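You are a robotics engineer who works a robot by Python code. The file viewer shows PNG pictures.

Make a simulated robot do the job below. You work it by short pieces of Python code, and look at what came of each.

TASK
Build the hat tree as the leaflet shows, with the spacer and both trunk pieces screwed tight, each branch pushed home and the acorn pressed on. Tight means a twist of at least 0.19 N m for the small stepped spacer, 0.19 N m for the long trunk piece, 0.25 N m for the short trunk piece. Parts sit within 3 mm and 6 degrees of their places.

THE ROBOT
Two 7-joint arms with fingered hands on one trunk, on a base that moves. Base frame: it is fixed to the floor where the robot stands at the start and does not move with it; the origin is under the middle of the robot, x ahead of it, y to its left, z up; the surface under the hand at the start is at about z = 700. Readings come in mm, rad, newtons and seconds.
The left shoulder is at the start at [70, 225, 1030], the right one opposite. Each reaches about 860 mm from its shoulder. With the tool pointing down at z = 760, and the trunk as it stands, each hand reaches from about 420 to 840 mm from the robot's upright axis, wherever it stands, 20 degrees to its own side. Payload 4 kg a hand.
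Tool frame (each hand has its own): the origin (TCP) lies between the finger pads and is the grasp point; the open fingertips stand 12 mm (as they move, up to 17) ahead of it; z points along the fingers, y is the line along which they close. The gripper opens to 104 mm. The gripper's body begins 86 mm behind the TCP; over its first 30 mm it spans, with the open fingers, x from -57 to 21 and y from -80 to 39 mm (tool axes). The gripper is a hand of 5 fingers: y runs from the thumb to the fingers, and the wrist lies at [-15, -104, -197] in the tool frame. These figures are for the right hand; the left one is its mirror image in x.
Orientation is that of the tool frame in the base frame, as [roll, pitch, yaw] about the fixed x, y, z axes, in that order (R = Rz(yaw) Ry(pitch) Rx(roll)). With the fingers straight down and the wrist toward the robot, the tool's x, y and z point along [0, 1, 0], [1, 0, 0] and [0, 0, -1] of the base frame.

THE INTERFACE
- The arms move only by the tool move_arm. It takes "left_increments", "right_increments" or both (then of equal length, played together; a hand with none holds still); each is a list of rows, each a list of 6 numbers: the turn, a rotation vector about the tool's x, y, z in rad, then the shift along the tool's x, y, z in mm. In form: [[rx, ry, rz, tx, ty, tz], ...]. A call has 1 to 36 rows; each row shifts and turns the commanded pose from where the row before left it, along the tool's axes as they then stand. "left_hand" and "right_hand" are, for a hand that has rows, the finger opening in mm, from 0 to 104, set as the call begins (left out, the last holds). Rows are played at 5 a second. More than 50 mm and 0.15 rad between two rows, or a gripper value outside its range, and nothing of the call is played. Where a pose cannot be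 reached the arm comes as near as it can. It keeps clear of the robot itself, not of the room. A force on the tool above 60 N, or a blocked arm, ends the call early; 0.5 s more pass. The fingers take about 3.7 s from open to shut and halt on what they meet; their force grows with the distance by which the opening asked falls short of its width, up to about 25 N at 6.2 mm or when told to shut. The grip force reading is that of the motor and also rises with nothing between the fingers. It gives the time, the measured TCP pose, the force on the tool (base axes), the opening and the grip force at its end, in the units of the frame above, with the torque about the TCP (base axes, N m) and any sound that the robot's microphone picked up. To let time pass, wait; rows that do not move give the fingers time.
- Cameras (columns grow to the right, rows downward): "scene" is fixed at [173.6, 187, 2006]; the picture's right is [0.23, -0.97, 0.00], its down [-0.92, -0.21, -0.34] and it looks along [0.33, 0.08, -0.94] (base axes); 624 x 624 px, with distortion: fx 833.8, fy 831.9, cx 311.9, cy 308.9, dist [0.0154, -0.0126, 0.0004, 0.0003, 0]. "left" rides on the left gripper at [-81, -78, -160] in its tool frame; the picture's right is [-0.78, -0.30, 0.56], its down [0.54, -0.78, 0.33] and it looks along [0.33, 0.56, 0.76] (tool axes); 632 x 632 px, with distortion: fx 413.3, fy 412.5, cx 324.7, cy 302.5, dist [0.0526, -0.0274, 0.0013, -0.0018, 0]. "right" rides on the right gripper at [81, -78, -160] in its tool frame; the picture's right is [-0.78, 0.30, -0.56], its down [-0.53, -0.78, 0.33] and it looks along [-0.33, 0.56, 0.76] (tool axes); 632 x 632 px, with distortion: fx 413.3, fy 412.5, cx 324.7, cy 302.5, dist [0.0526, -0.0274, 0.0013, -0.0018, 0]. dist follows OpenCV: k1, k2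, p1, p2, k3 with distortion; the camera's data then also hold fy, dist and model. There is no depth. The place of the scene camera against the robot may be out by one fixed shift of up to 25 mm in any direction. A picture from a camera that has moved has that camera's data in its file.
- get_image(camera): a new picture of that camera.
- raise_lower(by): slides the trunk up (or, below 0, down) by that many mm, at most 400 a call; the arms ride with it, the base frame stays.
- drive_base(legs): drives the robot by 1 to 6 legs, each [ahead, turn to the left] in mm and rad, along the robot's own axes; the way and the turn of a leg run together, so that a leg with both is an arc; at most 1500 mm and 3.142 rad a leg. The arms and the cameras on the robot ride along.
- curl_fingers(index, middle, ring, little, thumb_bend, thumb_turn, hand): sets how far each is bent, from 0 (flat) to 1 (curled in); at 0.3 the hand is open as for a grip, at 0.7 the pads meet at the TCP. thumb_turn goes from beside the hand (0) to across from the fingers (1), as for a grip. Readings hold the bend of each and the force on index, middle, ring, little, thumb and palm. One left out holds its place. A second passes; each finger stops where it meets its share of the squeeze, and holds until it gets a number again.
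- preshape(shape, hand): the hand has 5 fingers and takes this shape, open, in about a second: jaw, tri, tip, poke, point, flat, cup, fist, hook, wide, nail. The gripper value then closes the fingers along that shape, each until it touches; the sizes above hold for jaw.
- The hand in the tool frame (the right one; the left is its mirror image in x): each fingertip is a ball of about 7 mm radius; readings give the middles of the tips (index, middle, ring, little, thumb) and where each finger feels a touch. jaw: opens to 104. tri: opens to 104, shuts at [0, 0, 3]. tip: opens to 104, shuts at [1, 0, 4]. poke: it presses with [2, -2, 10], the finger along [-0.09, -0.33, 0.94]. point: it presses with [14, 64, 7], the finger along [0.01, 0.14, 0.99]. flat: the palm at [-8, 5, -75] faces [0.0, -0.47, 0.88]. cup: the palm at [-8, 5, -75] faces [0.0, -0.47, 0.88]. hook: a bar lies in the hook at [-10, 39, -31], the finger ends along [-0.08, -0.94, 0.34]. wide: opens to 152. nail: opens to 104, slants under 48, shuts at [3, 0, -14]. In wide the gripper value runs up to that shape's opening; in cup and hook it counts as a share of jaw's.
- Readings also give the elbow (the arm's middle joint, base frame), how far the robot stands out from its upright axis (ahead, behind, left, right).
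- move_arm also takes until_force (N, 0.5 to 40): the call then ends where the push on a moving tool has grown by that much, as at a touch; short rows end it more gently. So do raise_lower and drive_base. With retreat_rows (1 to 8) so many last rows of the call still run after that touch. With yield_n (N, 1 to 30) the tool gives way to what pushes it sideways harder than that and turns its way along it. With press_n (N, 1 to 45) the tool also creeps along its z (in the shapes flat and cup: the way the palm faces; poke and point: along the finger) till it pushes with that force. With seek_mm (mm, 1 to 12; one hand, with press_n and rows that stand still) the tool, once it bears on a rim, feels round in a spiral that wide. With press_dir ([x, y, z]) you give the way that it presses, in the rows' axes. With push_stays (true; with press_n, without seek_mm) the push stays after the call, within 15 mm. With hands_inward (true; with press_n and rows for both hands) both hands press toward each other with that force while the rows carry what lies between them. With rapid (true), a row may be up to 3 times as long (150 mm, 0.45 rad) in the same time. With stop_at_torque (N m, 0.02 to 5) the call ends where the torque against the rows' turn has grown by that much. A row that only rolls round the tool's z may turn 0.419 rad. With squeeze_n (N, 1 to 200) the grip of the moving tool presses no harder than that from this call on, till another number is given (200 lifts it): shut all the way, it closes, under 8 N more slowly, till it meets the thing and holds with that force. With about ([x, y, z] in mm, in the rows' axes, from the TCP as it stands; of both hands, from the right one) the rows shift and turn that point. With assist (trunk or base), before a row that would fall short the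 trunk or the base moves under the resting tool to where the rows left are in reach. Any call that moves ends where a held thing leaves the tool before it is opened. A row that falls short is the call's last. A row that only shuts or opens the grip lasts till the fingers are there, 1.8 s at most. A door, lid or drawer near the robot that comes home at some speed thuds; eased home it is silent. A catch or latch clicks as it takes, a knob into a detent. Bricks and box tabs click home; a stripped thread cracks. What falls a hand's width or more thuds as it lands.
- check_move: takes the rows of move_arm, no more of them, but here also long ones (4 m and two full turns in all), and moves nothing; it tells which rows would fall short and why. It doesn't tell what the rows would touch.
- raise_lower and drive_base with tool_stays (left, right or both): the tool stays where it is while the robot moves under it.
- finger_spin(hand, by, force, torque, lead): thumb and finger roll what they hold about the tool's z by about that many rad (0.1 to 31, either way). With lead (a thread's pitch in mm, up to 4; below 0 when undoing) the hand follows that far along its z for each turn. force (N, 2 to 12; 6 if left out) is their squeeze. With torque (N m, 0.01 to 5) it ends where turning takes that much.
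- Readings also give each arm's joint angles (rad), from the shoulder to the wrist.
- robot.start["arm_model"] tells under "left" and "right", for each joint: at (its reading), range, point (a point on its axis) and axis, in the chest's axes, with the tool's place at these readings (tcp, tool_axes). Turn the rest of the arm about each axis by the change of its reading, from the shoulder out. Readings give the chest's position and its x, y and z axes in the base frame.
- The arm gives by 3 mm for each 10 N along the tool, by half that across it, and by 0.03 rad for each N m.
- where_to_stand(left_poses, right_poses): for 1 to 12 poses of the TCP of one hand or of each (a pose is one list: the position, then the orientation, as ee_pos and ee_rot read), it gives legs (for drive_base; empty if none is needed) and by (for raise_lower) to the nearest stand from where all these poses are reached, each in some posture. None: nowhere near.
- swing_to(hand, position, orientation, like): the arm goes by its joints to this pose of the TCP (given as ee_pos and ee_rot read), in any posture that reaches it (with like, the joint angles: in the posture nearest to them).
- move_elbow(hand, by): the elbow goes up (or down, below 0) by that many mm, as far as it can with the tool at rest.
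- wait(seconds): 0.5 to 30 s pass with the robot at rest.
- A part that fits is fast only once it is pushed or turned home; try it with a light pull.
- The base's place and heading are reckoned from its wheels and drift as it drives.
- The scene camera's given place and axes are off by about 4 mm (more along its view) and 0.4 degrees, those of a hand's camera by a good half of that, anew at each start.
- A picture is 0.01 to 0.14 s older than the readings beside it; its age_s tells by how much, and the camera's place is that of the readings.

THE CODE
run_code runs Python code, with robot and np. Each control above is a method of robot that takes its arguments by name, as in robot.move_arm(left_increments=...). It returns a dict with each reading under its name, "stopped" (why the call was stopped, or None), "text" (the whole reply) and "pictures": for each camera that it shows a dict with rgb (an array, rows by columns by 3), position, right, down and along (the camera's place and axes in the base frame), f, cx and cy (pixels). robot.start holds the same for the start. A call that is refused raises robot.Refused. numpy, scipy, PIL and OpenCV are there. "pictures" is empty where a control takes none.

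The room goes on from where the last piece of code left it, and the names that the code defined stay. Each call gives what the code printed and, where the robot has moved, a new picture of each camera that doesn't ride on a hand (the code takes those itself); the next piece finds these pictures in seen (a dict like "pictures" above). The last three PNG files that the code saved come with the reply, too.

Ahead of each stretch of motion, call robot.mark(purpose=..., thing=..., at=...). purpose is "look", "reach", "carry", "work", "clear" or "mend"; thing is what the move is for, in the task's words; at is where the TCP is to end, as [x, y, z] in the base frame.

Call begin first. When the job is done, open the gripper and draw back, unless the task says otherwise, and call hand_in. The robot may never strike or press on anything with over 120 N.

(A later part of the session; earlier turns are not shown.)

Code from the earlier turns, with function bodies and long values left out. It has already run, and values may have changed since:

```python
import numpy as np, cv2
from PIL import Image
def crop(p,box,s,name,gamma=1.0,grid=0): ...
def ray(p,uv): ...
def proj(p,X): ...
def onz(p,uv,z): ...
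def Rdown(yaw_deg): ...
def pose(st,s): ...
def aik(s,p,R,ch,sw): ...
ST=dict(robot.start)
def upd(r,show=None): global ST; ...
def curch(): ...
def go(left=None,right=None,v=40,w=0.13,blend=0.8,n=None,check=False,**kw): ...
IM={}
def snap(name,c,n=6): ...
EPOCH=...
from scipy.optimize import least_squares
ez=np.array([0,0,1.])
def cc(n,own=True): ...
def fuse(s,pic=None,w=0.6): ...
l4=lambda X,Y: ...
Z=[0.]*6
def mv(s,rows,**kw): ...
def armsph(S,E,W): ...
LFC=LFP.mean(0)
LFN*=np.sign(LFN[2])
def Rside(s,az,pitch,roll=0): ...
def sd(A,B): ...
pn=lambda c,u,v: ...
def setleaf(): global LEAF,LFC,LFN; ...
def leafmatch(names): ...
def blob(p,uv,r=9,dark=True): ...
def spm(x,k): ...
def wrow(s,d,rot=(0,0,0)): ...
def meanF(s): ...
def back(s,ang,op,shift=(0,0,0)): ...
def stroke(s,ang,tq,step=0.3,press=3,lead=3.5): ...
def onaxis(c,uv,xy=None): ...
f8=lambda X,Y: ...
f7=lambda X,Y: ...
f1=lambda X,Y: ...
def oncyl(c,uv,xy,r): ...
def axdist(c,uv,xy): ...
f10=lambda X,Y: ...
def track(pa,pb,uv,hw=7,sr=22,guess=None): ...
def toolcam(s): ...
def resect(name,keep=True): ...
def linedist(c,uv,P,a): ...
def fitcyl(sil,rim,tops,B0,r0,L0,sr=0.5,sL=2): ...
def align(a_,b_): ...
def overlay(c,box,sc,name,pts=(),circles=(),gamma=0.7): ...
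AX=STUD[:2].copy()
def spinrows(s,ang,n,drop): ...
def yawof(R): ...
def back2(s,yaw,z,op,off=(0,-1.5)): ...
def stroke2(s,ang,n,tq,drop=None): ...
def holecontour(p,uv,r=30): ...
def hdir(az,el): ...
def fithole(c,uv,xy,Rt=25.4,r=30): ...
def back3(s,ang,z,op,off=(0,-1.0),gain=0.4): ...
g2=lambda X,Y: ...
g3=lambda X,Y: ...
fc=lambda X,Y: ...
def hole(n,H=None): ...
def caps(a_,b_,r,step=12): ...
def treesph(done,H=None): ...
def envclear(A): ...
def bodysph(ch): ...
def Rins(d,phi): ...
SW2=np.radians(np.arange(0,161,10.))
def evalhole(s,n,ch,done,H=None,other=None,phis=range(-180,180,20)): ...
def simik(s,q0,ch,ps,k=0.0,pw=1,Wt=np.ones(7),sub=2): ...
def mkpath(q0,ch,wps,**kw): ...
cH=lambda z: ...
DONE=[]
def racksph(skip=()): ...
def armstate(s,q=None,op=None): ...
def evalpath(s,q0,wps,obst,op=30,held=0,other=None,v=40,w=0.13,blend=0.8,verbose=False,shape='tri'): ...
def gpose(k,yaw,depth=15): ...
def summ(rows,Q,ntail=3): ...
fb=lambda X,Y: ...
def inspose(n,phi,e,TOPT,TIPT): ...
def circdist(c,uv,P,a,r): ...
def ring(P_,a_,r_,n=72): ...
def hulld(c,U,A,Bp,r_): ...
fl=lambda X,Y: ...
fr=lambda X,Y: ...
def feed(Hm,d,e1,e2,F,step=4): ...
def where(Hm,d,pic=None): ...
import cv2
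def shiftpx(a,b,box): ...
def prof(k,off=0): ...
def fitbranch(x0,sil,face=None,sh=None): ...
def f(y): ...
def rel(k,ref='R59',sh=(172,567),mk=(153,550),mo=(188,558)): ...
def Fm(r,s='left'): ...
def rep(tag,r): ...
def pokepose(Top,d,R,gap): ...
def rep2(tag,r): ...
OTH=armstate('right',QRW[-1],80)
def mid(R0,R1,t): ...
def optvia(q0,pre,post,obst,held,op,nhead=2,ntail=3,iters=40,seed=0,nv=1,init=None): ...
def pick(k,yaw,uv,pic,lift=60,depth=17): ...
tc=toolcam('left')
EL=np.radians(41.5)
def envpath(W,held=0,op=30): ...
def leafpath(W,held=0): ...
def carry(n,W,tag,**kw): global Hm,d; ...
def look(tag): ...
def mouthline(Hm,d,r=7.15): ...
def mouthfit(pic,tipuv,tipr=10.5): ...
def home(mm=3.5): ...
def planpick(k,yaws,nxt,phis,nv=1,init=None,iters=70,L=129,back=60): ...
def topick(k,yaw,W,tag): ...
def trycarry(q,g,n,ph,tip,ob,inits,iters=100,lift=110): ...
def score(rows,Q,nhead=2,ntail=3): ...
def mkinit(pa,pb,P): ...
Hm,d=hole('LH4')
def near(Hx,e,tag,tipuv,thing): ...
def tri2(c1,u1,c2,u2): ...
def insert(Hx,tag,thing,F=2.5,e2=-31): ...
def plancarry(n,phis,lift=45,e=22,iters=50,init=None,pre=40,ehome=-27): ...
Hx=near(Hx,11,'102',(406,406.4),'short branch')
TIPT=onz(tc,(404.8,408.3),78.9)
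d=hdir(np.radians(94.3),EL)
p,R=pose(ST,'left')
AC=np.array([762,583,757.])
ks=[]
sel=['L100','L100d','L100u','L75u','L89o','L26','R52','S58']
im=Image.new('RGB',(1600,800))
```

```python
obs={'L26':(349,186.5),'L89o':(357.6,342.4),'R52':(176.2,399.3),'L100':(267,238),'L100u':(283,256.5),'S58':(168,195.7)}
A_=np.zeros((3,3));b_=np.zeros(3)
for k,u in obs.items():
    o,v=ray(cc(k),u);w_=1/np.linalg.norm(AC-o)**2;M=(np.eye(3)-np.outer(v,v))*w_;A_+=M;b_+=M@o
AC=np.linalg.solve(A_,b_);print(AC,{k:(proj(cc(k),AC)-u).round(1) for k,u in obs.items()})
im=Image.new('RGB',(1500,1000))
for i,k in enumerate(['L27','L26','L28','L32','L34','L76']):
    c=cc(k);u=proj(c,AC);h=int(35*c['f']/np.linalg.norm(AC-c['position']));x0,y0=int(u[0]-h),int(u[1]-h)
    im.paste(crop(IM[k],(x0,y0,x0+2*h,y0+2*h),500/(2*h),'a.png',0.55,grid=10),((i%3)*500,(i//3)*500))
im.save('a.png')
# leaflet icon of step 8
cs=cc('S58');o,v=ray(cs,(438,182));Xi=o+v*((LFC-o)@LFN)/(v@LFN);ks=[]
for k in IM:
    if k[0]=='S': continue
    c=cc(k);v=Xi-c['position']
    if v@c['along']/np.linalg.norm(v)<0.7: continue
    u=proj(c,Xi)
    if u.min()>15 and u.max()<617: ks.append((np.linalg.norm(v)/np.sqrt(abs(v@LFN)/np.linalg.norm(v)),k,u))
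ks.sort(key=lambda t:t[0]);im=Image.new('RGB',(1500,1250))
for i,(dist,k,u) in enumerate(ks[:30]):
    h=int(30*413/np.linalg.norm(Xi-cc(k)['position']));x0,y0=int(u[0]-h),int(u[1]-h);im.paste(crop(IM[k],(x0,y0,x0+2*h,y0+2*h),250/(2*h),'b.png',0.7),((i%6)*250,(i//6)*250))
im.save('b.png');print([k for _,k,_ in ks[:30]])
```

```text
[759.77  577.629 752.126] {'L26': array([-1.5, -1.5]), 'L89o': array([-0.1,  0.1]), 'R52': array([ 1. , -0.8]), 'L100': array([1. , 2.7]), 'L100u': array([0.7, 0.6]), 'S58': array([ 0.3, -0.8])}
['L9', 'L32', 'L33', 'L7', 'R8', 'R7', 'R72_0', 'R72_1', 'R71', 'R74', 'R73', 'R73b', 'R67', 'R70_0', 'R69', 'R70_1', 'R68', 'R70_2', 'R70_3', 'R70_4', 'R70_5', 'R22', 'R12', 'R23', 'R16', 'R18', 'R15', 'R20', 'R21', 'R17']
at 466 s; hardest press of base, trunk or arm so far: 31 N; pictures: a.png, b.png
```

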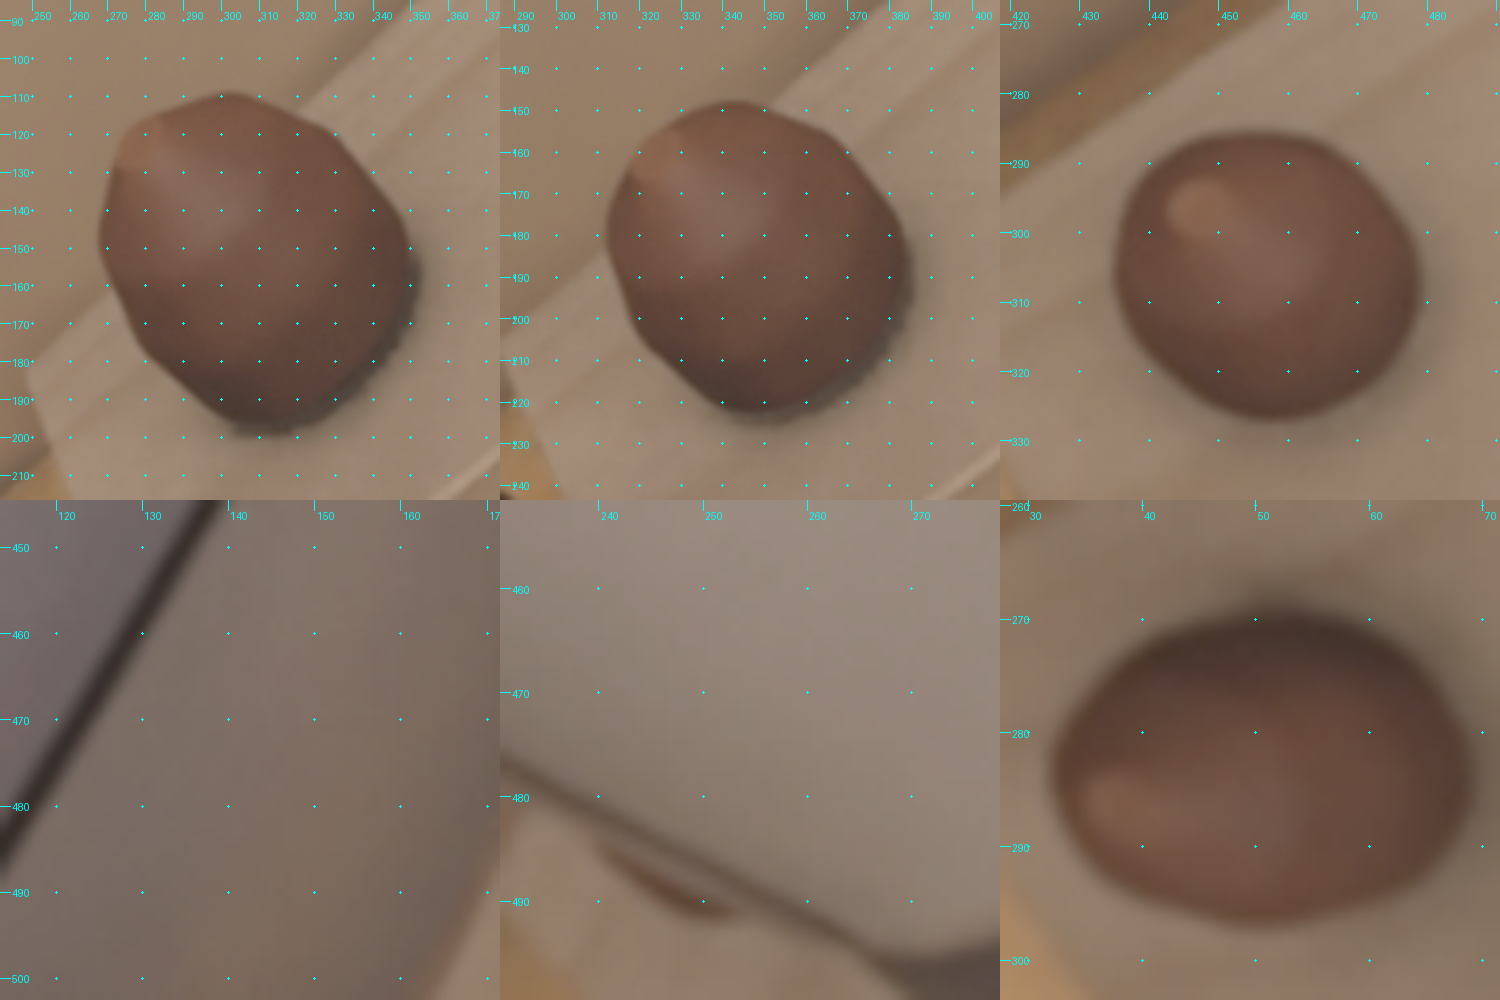

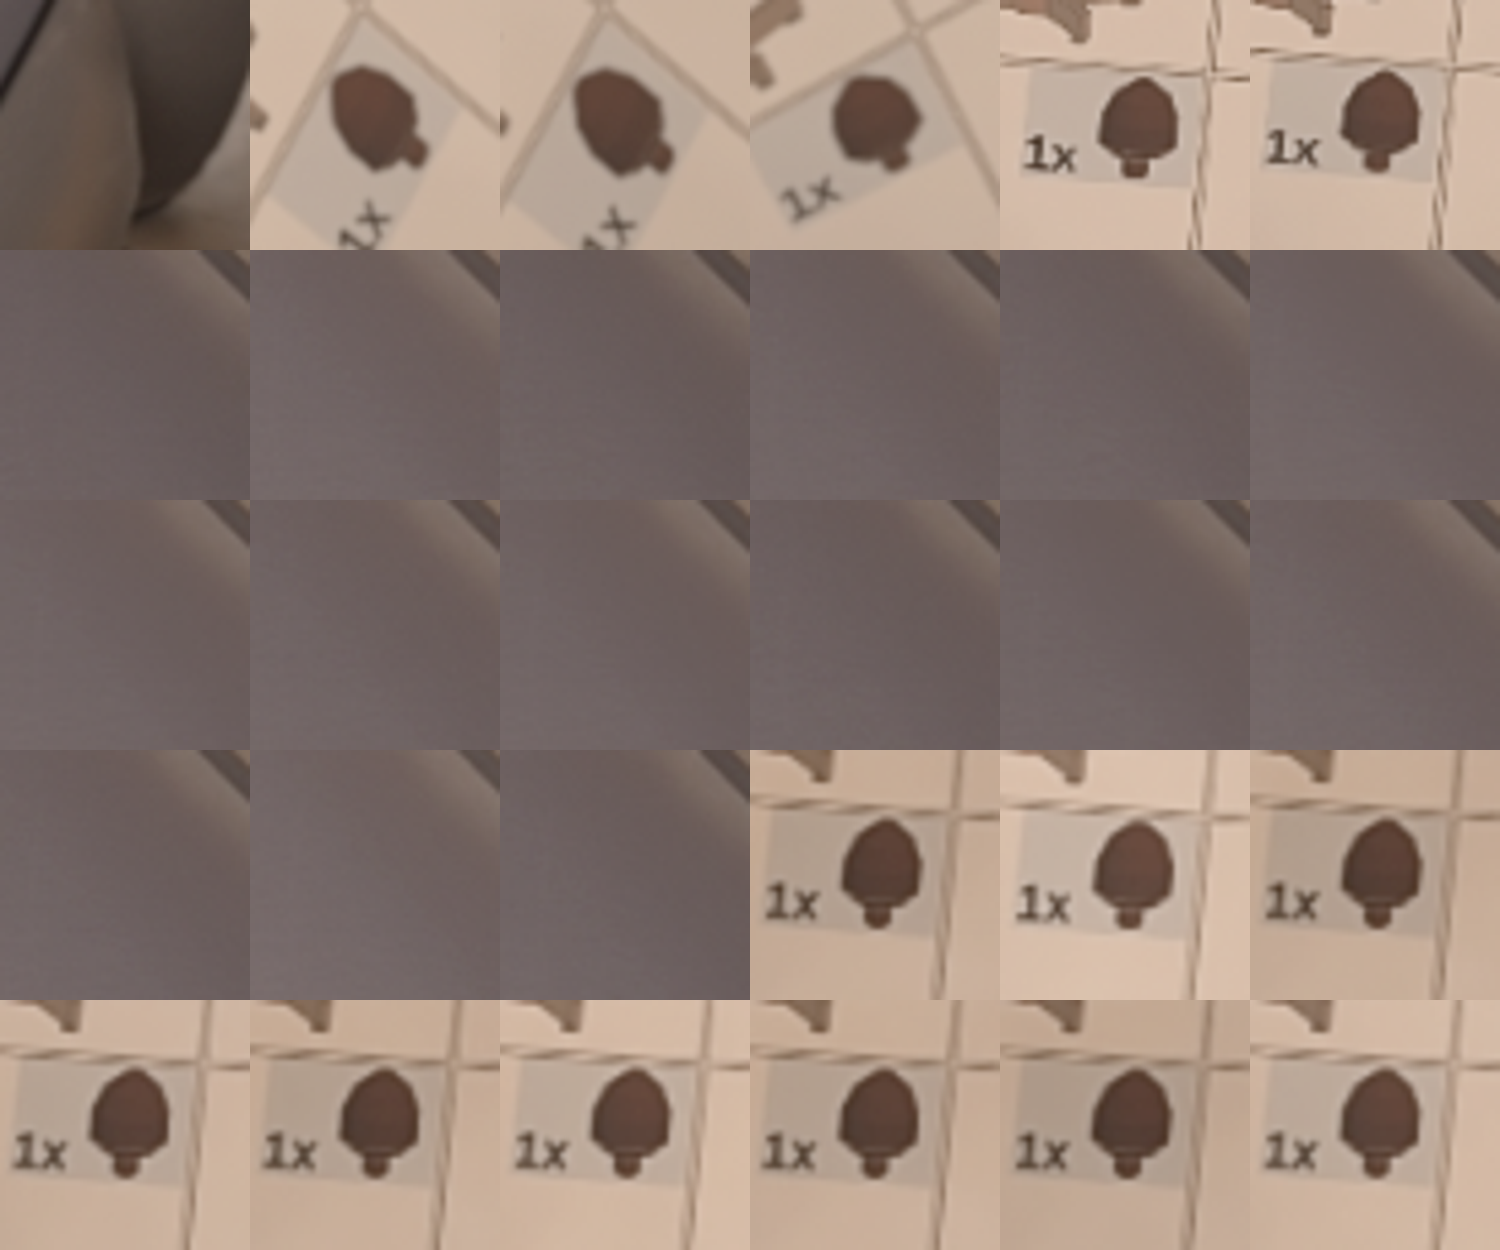

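```python
def acsil(k,C=None,R_=30):
    c=cc(k);C=AC if C is None else C;u=proj(c,C);h=int(R_*c['f']/np.linalg.norm(C-c['position']));x0,y0=int(u[0]-h),int(u[1]-h)
    a=IM[k]['rgb'][y0:y0+2*h,x0:x0+2*h].astype(np.float32);a=cv2.resize(cv2.GaussianBlur(a,(0,0),0.6),None,fx=4,fy=4,interpolation=cv2.INTER_CUBIC)
    ra=a[...,0]/(a[...,1]+1);th=(np.median(ra[3*h:5*h,3*h:5*h])*0.42+np.median(ra[-8:])*0.58)
    cs=cv2.findContours((ra>th).astype(np.uint8),cv2.RETR_EXTERNAL,cv2.CHAIN_APPROX_NONE)[0];C_=max(cs,key=lambda c_:cv2.pointPolygonTest(c_,(4.*h,4.*h),True))
    return ((C_[:,0]+.5)/4-.5+[x0,y0])[::max(1,len(C_)//50)]
SIL={k:acsil(k) for k in ('L27','L26','L28','L100u','L100')}
t=np.linspace(0,2*np.pi,49)[:-1]
def acpts(x): return np.vstack([np.c_[x[0]+r_*np.cos(t),x[1]+r_*np.sin(t),np.full(48,z_)] for z_,r_ in x[2:12].reshape(5,2)])
from scipy.spatial import ConvexHull
def hd(U,P):
    E=ConvexHull(U).equations;return (P@E[:,:2].T+E[:,2]).max(1)
CS={k:cc(k) for k in SIL};x0=np.r_[AC[:2],738,13,745,18,759,16,768,11,774,4,np.zeros(2*len(SIL))]
def f(x): return np.r_[np.concatenate([hd(proj(CS[k],acpts(x))+x[12+2*i:14+2*i],SIL[k]) for i,k in enumerate(SIL)]),(x[2:12]-x0[2:12])*0.1,x[12:]*0.5]
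s=least_squares(f,x0,loss='soft_l1',f_scale=0.4);xa=s.x;print(xa[:2].round(1),xa[2:12].reshape(5,2).round(1),xa[12:].round(1),np.median(np.abs(s.fun)))
overlay(CS['L27'],(245,90,375,220),6,'a.png',circles=[(np.r_[xa[:2],z_],ez,r_) for z_,r_ in xa[2:12].reshape(5,2)])
ch=curch(); print(ch)
```

```text
[754.  573.9] [[743.4  11.7]
 [747.8  16.7]
 [760.6  17. ]
 [771.9  12.7]
 [779.4   3.7]] [ 0.1  3.  -1.5 -0.1 -2.6 -0.8  2.5 -3.2  1.7 -3.6] 0.2426414296463122
(array([ 128.1,  -12.3, 1440. ]), array([[ 0.979,  0.202, -0.   ],
       [-0.202,  0.979,  0.001],
       [ 0.   , -0.001,  1.   ]]))
at 466 s; hardest press of base, trunk or arm so far: 31 N; pictures: a.png
```

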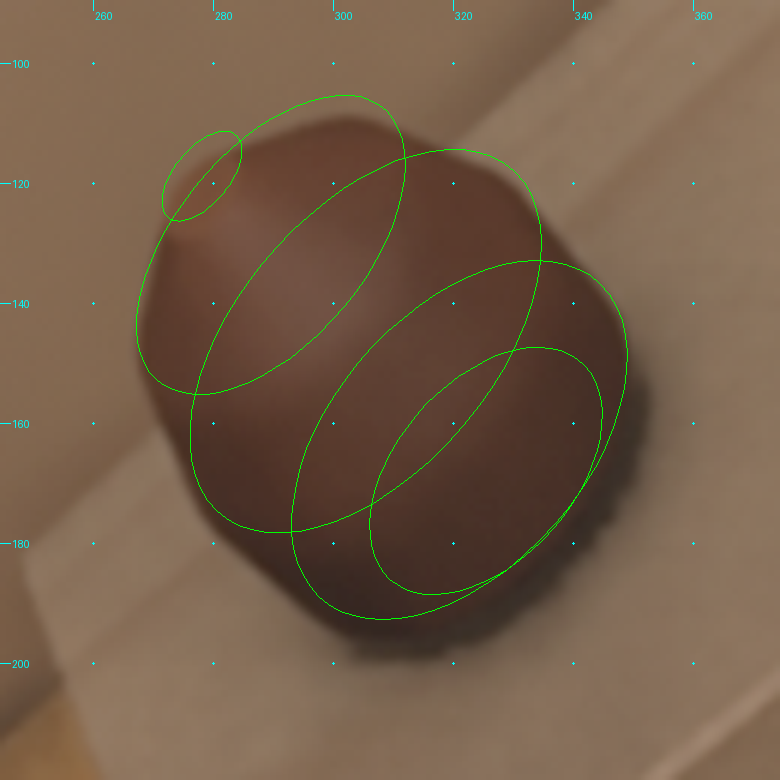

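```python
AG=np.array([758,576.5,753.5]);cR=cc('R102');cs=cc('S58')
for k in ('L99','L103','L104'): 
    c=cc(k);print(k,proj(c,np.r_[AX,1312]))
for dz in (0,-100,-140,-170,-200,-240):
    c2=(ch[0]+[0,0,dz],ch[1]);o_=[]
    for yaw in (0,15,30,45):
        o=aik('left',AG,Rdown(yaw),c2,SW2);o2=aik('left',np.r_[AX,1355],Rdown(yaw-30),c2,SW2)
        o_.append('%d: %d | %d: %d'%(yaw,-1 if o is None else o[3].max()*100,yaw-30,-1 if o2 is None else o2[3].max()*100))
    print(dz,o_)
a=crop(IM['L99'],(330,400,530,600),3.5,'a.png',0.7,grid=20);b=crop(IM['L104'],(420,280,620,480),3.5,'a.png',0.7,grid=20)
im=Image.new('RGB',(1400,700));im.paste(a,(0,0));im.paste(b,(700,0));im.save('a.png')
A_=armstate('right');print(A_[:,2].min(),(A_[:,2]-A_[:,3]).min(),[int(sd(A_+[0,0,dz,0],treesph(DONE))) for dz in (0,-100,-200)])
```

```text
L99 [421.075 472.894]
L103 [506.577 362.055]
L104 [508.197 361.766]
0 ['0: -1 | -30: 35', '15: -1 | -15: 30', '30: -1 | 0: 29', '45: -1 | 15: 31']
-100 ['0: -1 | -30: 52', '15: -1 | -15: 48', '30: -1 | 0: 47', '45: -1 | 15: 41']
-140 ['0: -1 | -30: 58', '15: -1 | -15: 50', '30: -1 | 0: 43', '45: -1 | 15: 37']
-170 ['0: -1 | -30: 55', '15: -1 | -15: 44', '30: 49 | 0: 39', '45: 54 | 15: 33']
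-200 ['0: -1 | -30: 49', '15: 55 | -15: 40', '30: 68 | 0: 36', '45: 71 | 15: 29']
-240 ['0: 55 | -30: 42', '15: 74 | -15: 34', '30: 84 | 0: 32', '45: 88 | 15: 23']
1064.3035902901197 1028.9459739387394 [158, 187, 188]
at 466 s; hardest press of base, trunk or arm so far: 31 N; pictures: a.png
```

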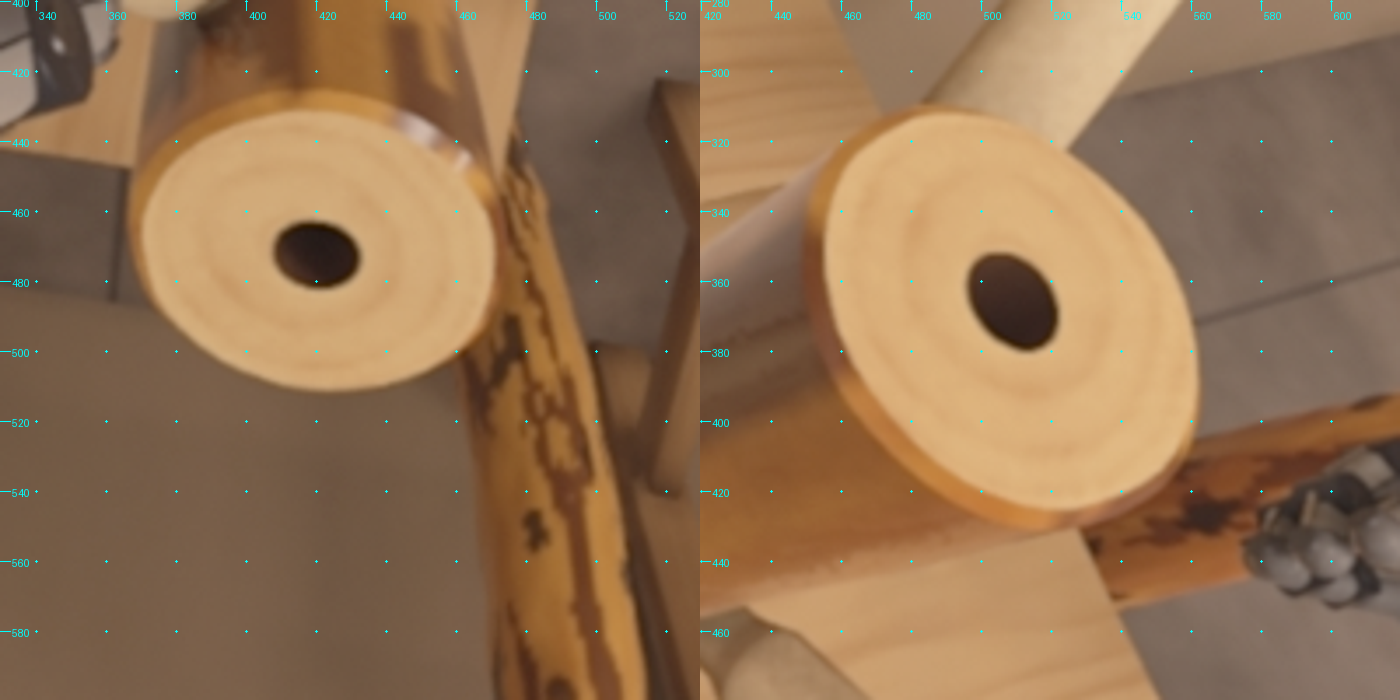

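```python
X,e_=tri2(resect('L99'),(420.3,472.4),resect('L104'),(509.2,365.6));print('top hole',X,e_);TH=X
qL=np.array(ST['left_joint angles']);qR=np.array(ST['right_joint angles']);p,R=pose(ST,'left');ob=treesph(DONE)
YA=32
W1=[(p+d*50,R),(np.array([670,330,1290.]),mid(R,Rdown(YA),0.45)),(np.array([720,480,1150.]),Rdown(YA))]
rows,Q=evalpath('left',qL,W1,ob,op=38,other=OTH,verbose=True);print(envpath(W1))
keep=list(ST['chest position'])
try:
    pr,Rr=pose(ST,'right')
    ST['chest position']=[keep[0],keep[1],keep[2]-200]
    rr,QR=evalpath('right',qR,[(pr,Rr)],ob,op=80,shape='jaw',verbose=True)
    rows,Q2=evalpath('left',Q[-1],[(AG+[0,0,70],Rdown(YA)),(AG,Rdown(YA))],ob,op=56,verbose=True)
    for yt in (-30,-10,10):
        W3=[(AG+[0,0,50],Rdown(YA)),(np.array([690,380,1230.]),Rdown((YA+2*yt)/3)),(TH+[5,50,75],Rdown(yt)),(TH+[0,0,50],Rdown(yt)),(TH+[0,0,15],Rdown(yt))]
        rows,Q3=evalpath('left',Q2[-1],W3,ob,op=32,held=30,other=OTH,verbose=True)
finally: ST['chest position']=keep
```

```text
lf {'L99': 30}
L99 30 [-1.2 -0.4  1.   1.1  2.1 -1.7]
lf {'L104': 12}
L104 12 [ 0.1 -0.5  0.1 -2.9 -1.  -0.3]
top hole [ 641.604  123.146 1313.212] 0.949788012670148
  arm  110   95   96  101  107   98   83   77   86   96  100
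 body  248  245  245  246  248  249  250  251  252  254  254
 hand    9   23   43   73  105  133  157  148  141  141  143
 held    9   23   43   73  105  133  157  148  141  141  143
other  327  327  327  327  327  327  327  327  327  327  327
 marg   22   27   33   40   47   52   59   65   73   82   85
  err    0    0    0    0    0    0    0    0    0    0    0
 elbz 1447 1451 1452 1451 1450 1450 1448 1445 1440 1434 1431
q [ 1.18  1.55 -1.46  1.66  0.93 -0.94  1.15]
[188, 163, 146, 124, 103, 90, 82, 78, 103, 96, 90]
  arm   90  125  160  182  187  194  195
 body  145  148  151  155  160  166  166
 hand  189  196  189  183  172  160  158
 held  189  196  189  183  172  160  158
other  999  999  999  999  999  999  999
 marg   55   58   61   64   67   69   71
  err    0    0    0    0    0    0    0
 elbz  974  973  975  978  983  990  991
q [ 0.58  0.39 -0.43  1.5   2.14 -1.1   0.38]
  arm  130  140  150  123  131  136  135  136
 body  254  255  256  256  256  254  249  247
 hand  144  161  182  206  231  249  265  270
 held  144  161  182  206  231  249  265  270
other  999  999  999  999  999  999  999  999
 marg   89  100  104  103  101   88   74   69
  err    0    0    0    0    0    0    0    0
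 elbz 1229 1222 1212 1200 1183 1163 1140 1130
q [ 0.85  1.1  -1.54  0.73  1.33 -0.35  0.73]
  arm  136  136  131  132  144  128  117  110  106  104  105  109   99   71   90  113  133  138  146  148  144  147  146  150
 body  249  254  256  256  255  254  253  252  251  251  252  253  254  256  258  259  259  258  256  252  249  247  249  250
 hand  264  245  223  203  188  180  179  169  143  124  112  110  117  131  138  113   83   62   58   60   54   38   13    2
 held  417  413  399  382  358  328  301  276  255  237  222  212  208  183  151  118   87   58   42   49   43   18  -12  -24
other  367  367  367  367  367  367  367  367  367  367  367  367  367  367  367  367  367  367  367  367  355  324  293  284
 marg   75   91  105  108  107  101   95   89   84   80   78   71   60   48   38   30   24   19   15   14   15   20   28   32
  err    0    0    0    0    0    0    0    0    0    0    0    0    0    0    0    0    0    0    0    0    0    0    0    0
 elbz 1140 1166 1188 1205 1219 1230 1238 1243 1246 1248 1248 1248 1248 1249 1252 1258 1268 1282 1300 1320 1339 1344 1337 1333
q [ 2.02  0.98 -1.19  1.81  1.67 -1.69  0.58]
  arm  136  135  129  132  145  130  119  112  108  107  108  112   99   93  114  136  145  147  146  149  150  155  153  151
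 body  249  254  256  256  255  254  253  252  252  252  252  253  255  256  258  259  259  257  254  250  246  243  244  245
 hand  264  245  222  201  185  175  173  164  136  113   98   93  100  114  126  108   82   61   54   66   58   39   12    2
 held  417  413  399  382  358  328  301  276  255  237  222  212  208  183  151  118   87   58   42   49   43   18  -12  -24
other  367  367  367  367  367  367  367  367  367  367  367  367  367  367  367  367  367  367  367  367  356  325  295  287
 marg   75   91  105  108  107  102   93   86   80   76   73   65   53   41   31   22   15   10    7    5    7   12   20   23
  err    0    0    0    0    0    0    0    0    0    0    0    0    0    0    0    0    0    0    0    0    0    0    0    0
 elbz 1140 1166 1188 1205 1219 1229 1237 1242 1245 1247 1247 1247 1247 1249 1253 1260 1272 1289 1310 1334 1355 1365 1360 1359
q [ 2.15  0.93 -1.34  1.86  1.57 -1.77  0.94]
  arm  136  135  127  133  147  132  122  115  112  111  113  119   99  111  134  144  147  149  146  151  164  172  172  171
 body  249  254  256  256  255  254  254  253  253  253  253  254  256  257  259  259  258  255  250  245  239  235  235  236
 hand  264  245  222  200  182  171  167  162  132  107   90   83   88  102  115   98   76   55   51   65   59   39   12    2
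 held  417  413  399  382  358  328  301  276  255  237  222  212  208  183  151  118   87   58   42   49   43   18  -12  -24
other  367  367  367  367  367  367  367  367  367  367  367  367  367  367  367  367  367  367  367  367  356  325  295  287
 marg   75   91  105  108  108  100   91   84   78   73   66   55   42   30   20   10    3    0    1    0    2    7   14   18
  err    0    0    0    0    0    0    0    0    0    0    0    0    0    0    0    0    0    0    0    0    0    0    0    0
 elbz 1140 1166 1187 1205 1218 1228 1235 1240 1243 1245 1245 1245 1247 1250 1255 1265 1280 1306 1337 1364 1389 1402 1401 1400
q [ 2.34  0.86 -1.59  1.85  1.58 -1.82  1.29]
at 466 s; hardest press of base, trunk or arm so far: 31 N; pictures: none, as the robot has not moved
```

```python
robot.mark(purpose='clear',thing='short branch',at=[float(v) for v in W1[0][0]])
upd(robot.move_arm(left_increments=[Z],left_hand=38));snap('L105o','left',6);snap('R105o','right',6)
robot.mark(purpose='reach',thing='acorn',at=[float(v) for v in AG])
r=go(left=W1);snap('R105a','right',6);snap('S105','scene',6)
assert not r['stopped']
r=upd(robot.raise_lower(by=-200,tool_stays='right'),'both')
assert not r['stopped']
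W=[(AG+[0,0,60],Rdown(YA))];evalpath('left',np.array(ST['left_joint angles']),W,ob,op=56,verbose=True)
go(left=W,left_hand=56)
snap('L105','left',10);snap('R105','right',6);c=cc('L105')
overlay(c,(280,300,480,480),6,'a.png',pts=[AG],circles=[(np.r_[AG[:2],z_-5],ez,r_) for z_,r_ in xa[2:12].reshape(5,2)])
crop(IM['R105'],(0,100,480,480),2.5,'b.png',0.8)
```

```text
left p [ 719.   478.4 1149.2] rot [3.141, 0.002, 2.127] F [-0.2, -0.7, 0.0] T [0.01, -0.02, -0.01] open 39.2 ff [0.0, 0.0, 0.0, 0.0, 0.0, 0.0] 
   q [1.126, 1.55, -1.4, 1.662, 0.93, -0.942, 1.152] elb [328.2, 511.5, 1430.1]
   t 471.5 chest [128.1, -12.1, 1439.3] stopped None ["left joints allow a turn about the tool's z of: [2.094, -2.443]", 'hardest press of base, trunk or arm so far: 31 N', 'stops so far: 1']
   err left [-1.  -1.6 -0.8] [-0.001 -0.002 -0.002]
left p [720.3 478.1 950.9] rot [3.141, 0.002, 2.127] F [0.1, 0.5, 0.0] T [-0.01, 0.02, -0.03] open 39.2 ff [0.1, 0.0, 0.0, 0.0, 0.1, 0.1] 
   q [1.251, 1.55, -1.525, 1.662, 0.934, -0.942, 1.15] elb [331.9, 511.5, 1230.0]
right p [ 630.  -139.5 1121.8] rot [0.008, -1.397, -1.197] F [0.6, 0.0, -0.1] T [-0.04, 0.03, 0.0] open 82.6 ff [0.0, 0.0, 0.1, 0.0, 0.0, 0.1] 
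   q [0.649, 0.494, -0.597, 1.497, 2.321, -0.998, 0.297] elb [309.5, -428.5, 1013.4]
   t 475.0 chest [127.4, -13.0, 1239.5] stopped None ['hardest press of base, trunk or arm so far: 31 N', 'stops so far: 1']
  arm  130  142  148  120  133  136
 body  254  255  256  256  256  256
 hand  142  159  181  207  235  245
 held  142  159  181  207  235  245
other  999  999  999  999  999  999
 marg   88  100   97   95   94   91
  err    0    0    0    0    0    0
 elbz 1230 1223 1213 1199 1181 1173
q [ 1.01  1.25 -1.61  0.95  1.22 -0.46  0.84]
left p [754.  575.5 814.1] rot [3.141, 0.004, 2.126] F [-0.6, -1.1, -0.3] T [0.03, 0.01, 0.02] open 53.7 ff [0.0, 0.1, 0.1, 0.0, 0.0, 0.0] 
   q [1.007, 1.264, -1.614, 0.965, 1.223, -0.454, 0.843] elb [401.8, 473.5, 1176.7]
   t 476.6 chest [127.2, -13.2, 1239.6] stopped None ["left joints allow a turn about the tool's z of: [0.0, -1.222]", 'hardest press of base, trunk or arm so far: 31 N', 'stops so far: 1']
   err left [-4.  -1.   0.6] [-0.003 -0.003 -0.003]
at 477 s; hardest press of base, trunk or arm so far: 31 N; pictures: scene, a.png, b.png
```

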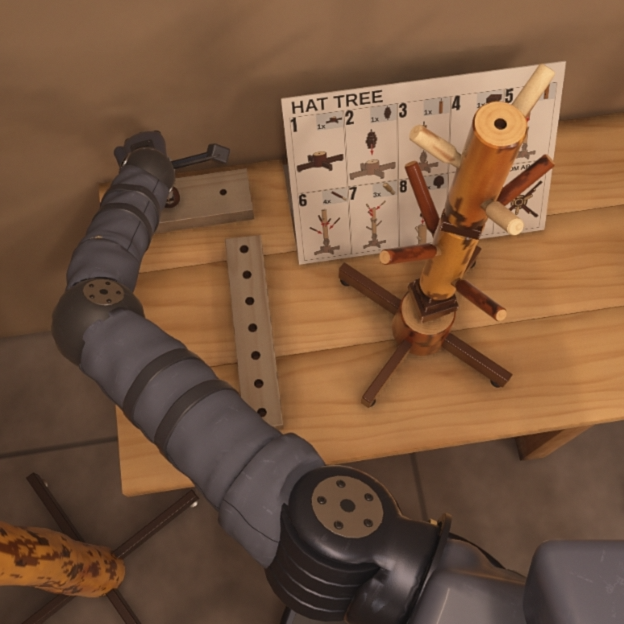

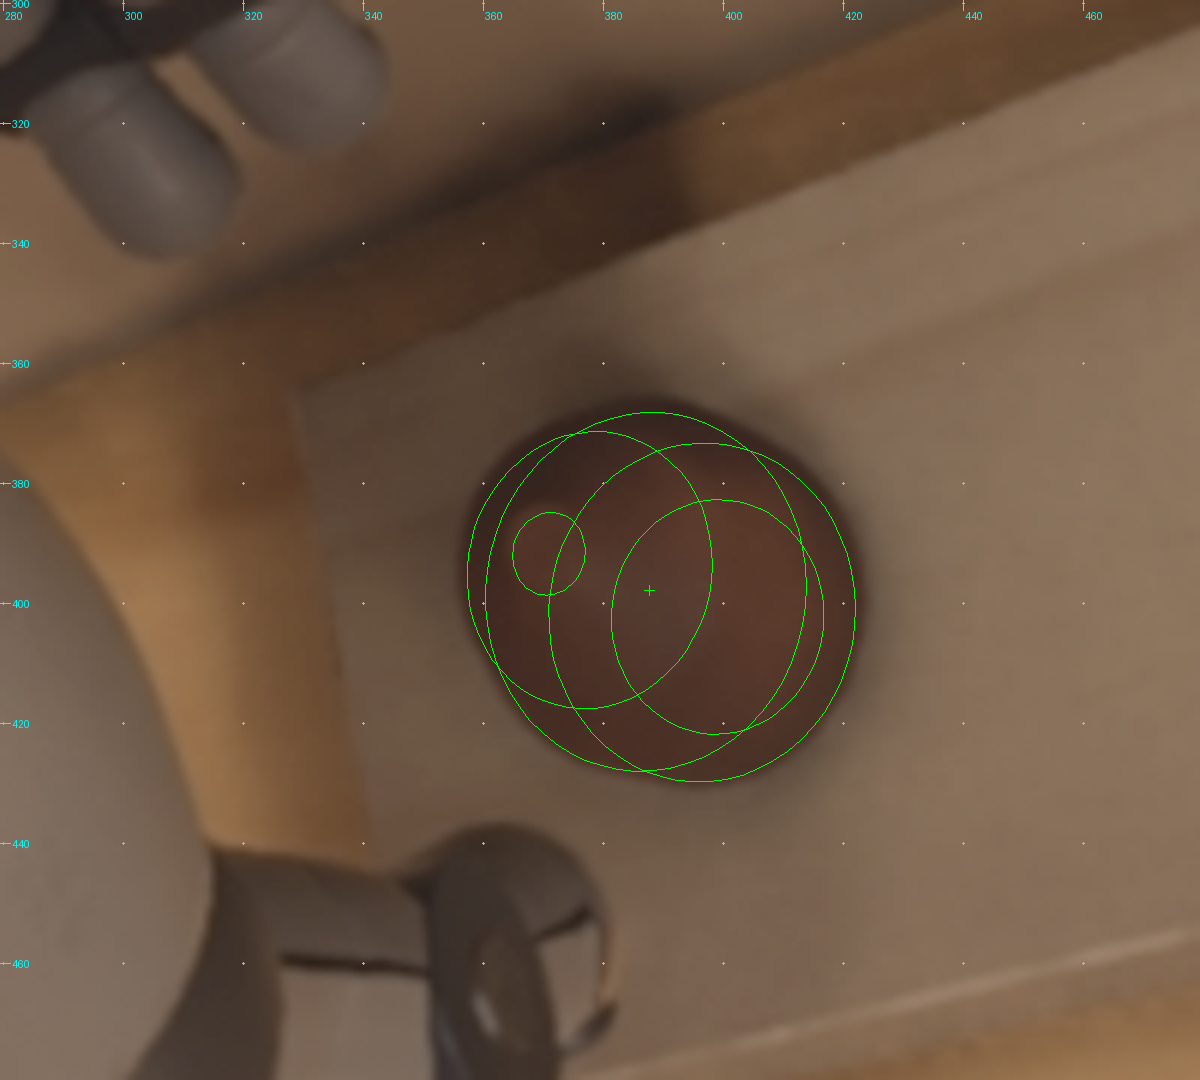

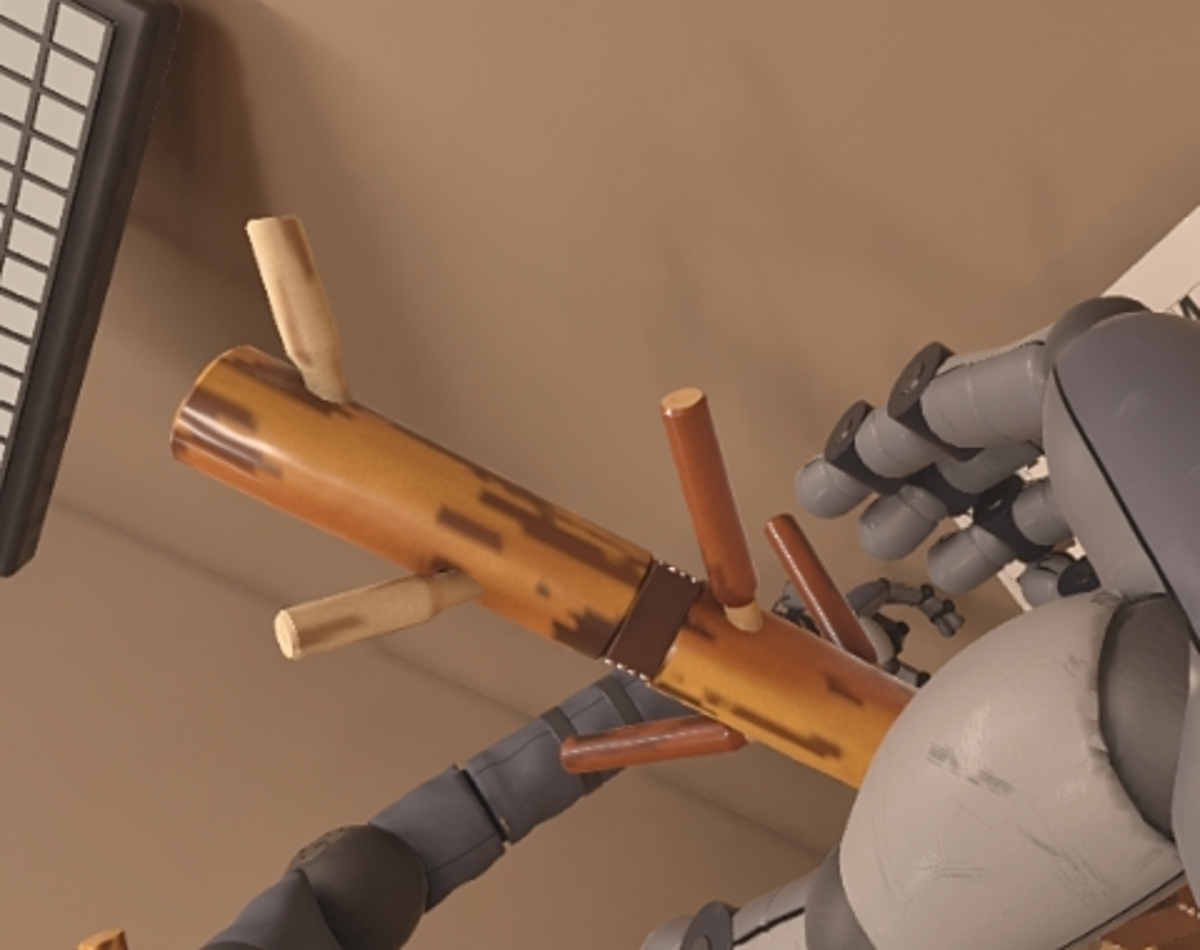

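```python
p,R=fuse('left',IM['L105']);AG=np.array([758.3,576.8,754.]);mvv=AG-p;print(mvv)
mvv[:2]*=0.85
r=mv('left',[wrow('left',mvv*[.4,.4,.25]),wrow('left',mvv*[.4,.4,.35]),wrow('left',mvv*[.2,.2,.25]),wrow('left',mvv*[0,0,.1]),wrow('left',mvv*[0,0,.05])])
snap('L106','left',10);c=cc('L106');p,R=fuse('left',IM['L106']);print(R.T@(AG-p),ST['left_fingertips'])
RING=np.array([(0,12),(5,17.4),(17.5,17.7),(29,13),(36.5,3.8)])
overlay(c,(260,290,440,460),6,'a.png',pts=[AG],circles=[(np.r_[AG[:2],738+z_],ez,r_) for z_,r_ in RING],gamma=0.55)
```

```text
[  2.418   2.17  -59.632]
left p [759.3 578.9 752.6] rot [3.141, 0.002, 2.126] F [0.3, -0.2, -0.4] T [0.0, 0.01, -0.02] open 53.7 ff [0.0, 0.1, 0.0, 0.0, 0.0, 0.0] 
   q [0.874, 1.093, -1.583, 0.696, 1.417, -0.333, 0.663] elb [424.9, 445.3, 1129.0]
   t 478.0 chest [127.5, -13.1, 1239.6] stopped None ["left joints allow a turn about the tool's z of: [0.0, 0.0]", 'hardest press of base, trunk or arm so far: 31 N', 'stops so far: 1']
[-0.49  -2.552 -1.991] [[-8.5, 35.5, 3.1], [7.9, 35.2, 4.5], [24.2, -7.1, -55.7], [36.7, -7.8, -62.1], [0.5, -35.1, 3.2]]
at 478 s; hardest press of base, trunk or arm so far: 31 N; pictures: scene, a.png
```

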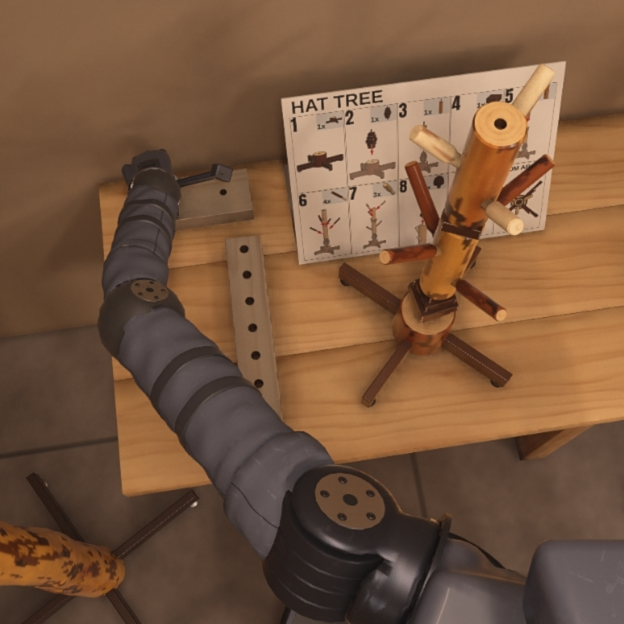

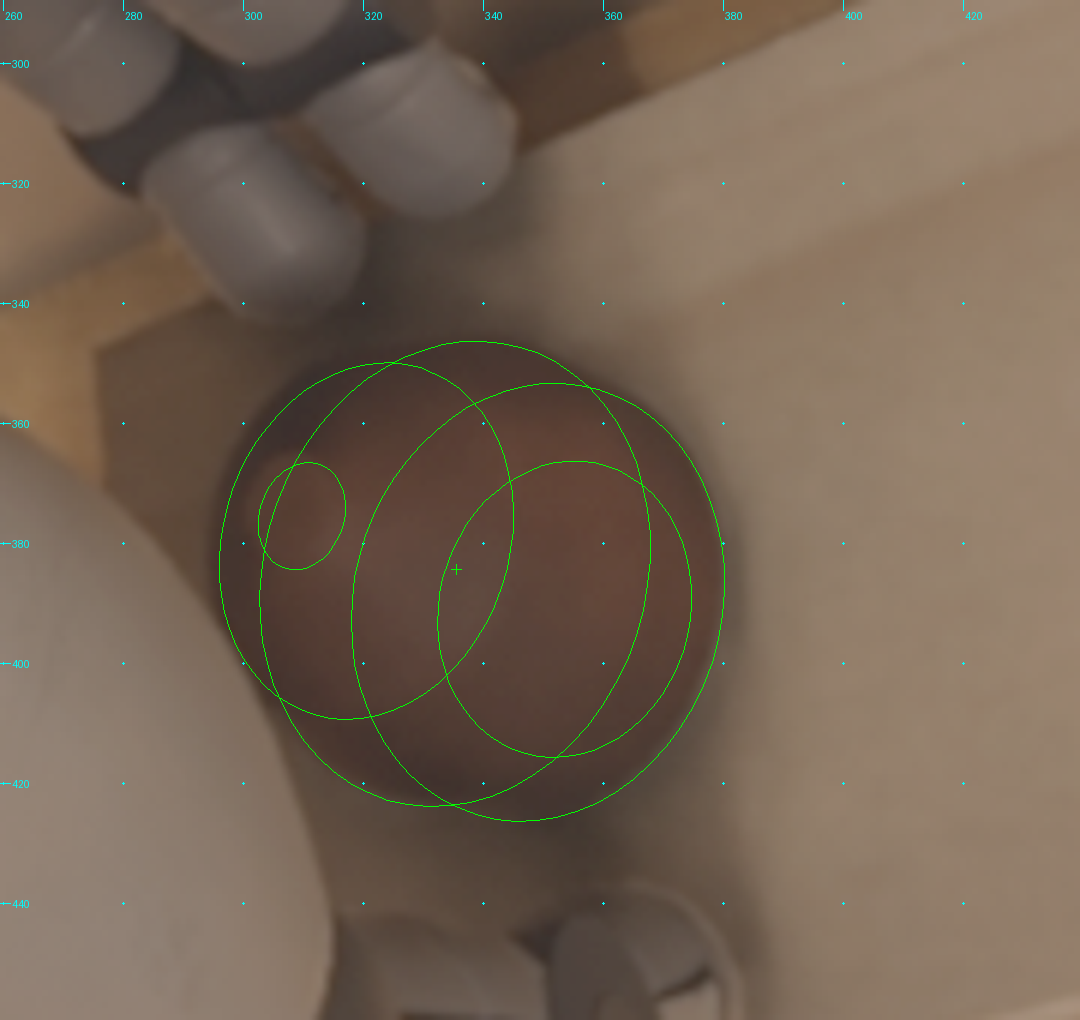

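```python
r=mv('left',[[0,0,0,0,-2,-0.5]]+[Z]*5,left_hand=18,squeeze_n=14);print(ST['left_fingertips'])
snap('L107','left',8);pg,Rg=fuse('left',IM['L107']);print(pg)
ff=ST['left_finger forces']
if min(ff[0],ff[1])>1 and ff[4]>3:
    robot.mark(purpose='carry',thing='acorn',at=[float(v) for v in TH+[0,0,15]])
    r=mv('left',[wrow('left',[0,0,z_]) for z_ in (3,7,11,14,10)]);print(ST['left_fingertips'])
snap('L108','left',10);snap('R108','right',6)
a=crop(IM['L107'],(280,320,400,440),6,'a.png',0.55,grid=10);b=crop(IM['L108'],(280,320,400,440),6,'a.png',0.55,grid=10)
im=Image.new('RGB',(1440,720));im.paste(a,(0,0));im.paste(b,(720,0));im.save('a.png')
```

```text
left p [757.6 578.2 754.3] rot [3.141, 0.002, 2.127] F [-0.3, 0.5, 0.2] T [0.0, -0.02, -0.03] open 27.8 ff [5.5, 7.9, 0.0, 0.0, 13.1, 0.1] 
   q [0.88, 1.105, -1.592, 0.721, 1.382, -0.335, 0.705] elb [423.0, 446.0, 1133.8]
   t 479.6 chest [127.5, -13.0, 1239.6] stopped None ['left_mean force: [-0.1, -0.18, -0.15]', 'left_touch: [[-7.1, 17.1, 3.4], [7.4, 17.5, 4.7], -, -, [-0.8, -17.3, 3.5]]', 'right_mean force: [-0.1, 0.22, -0.16]', "left joints allow a turn about the tool's z of: [0.0, 0.0]", 'hardest press of base, trunk or arm so far: 31 N', 'stops so far: 1']
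[[-9.0, 20.8, 4.2], [8.3, 21.3, 3.6], [25.3, -6.4, -63.2], [35.5, -8.5, -67.8], [-0.3, -22.1, 3.0]]
[758.342 577.068 753.212]
left p [757.9 576.5 798.6] rot [3.14, 0.002, 2.127] F [0.6, 0.5, -0.5] T [0.01, -0.02, 0.0] open 27.8 ff [5.5, 8.0, 0.0, 0.0, 13.2, 0.0] 
   q [0.956, 1.222, -1.578, 0.901, 1.248, -0.428, 0.81] elb [409.2, 467.5, 1160.1]
   t 481.0 chest [127.5, -13.1, 1239.6] stopped None ['left_touch: [[-7.4, 17.1, 4.5], [7.2, 17.4, 4.5], -, -, [-0.7, -16.4, 2.1]]', "left joints allow a turn about the tool's z of: [0.0, -1.222]", 'hardest press of base, trunk or arm so far: 31 N', 'stops so far: 1']
[[-9.0, 20.8, 4.2], [8.3, 21.3, 3.6], [24.8, -5.3, -65.0], [37.0, -5.8, -70.8], [-0.3, -22.1, 3.0]]
at 481 s; hardest press of base, trunk or arm so far: 31 N; pictures: scene, a.png
```

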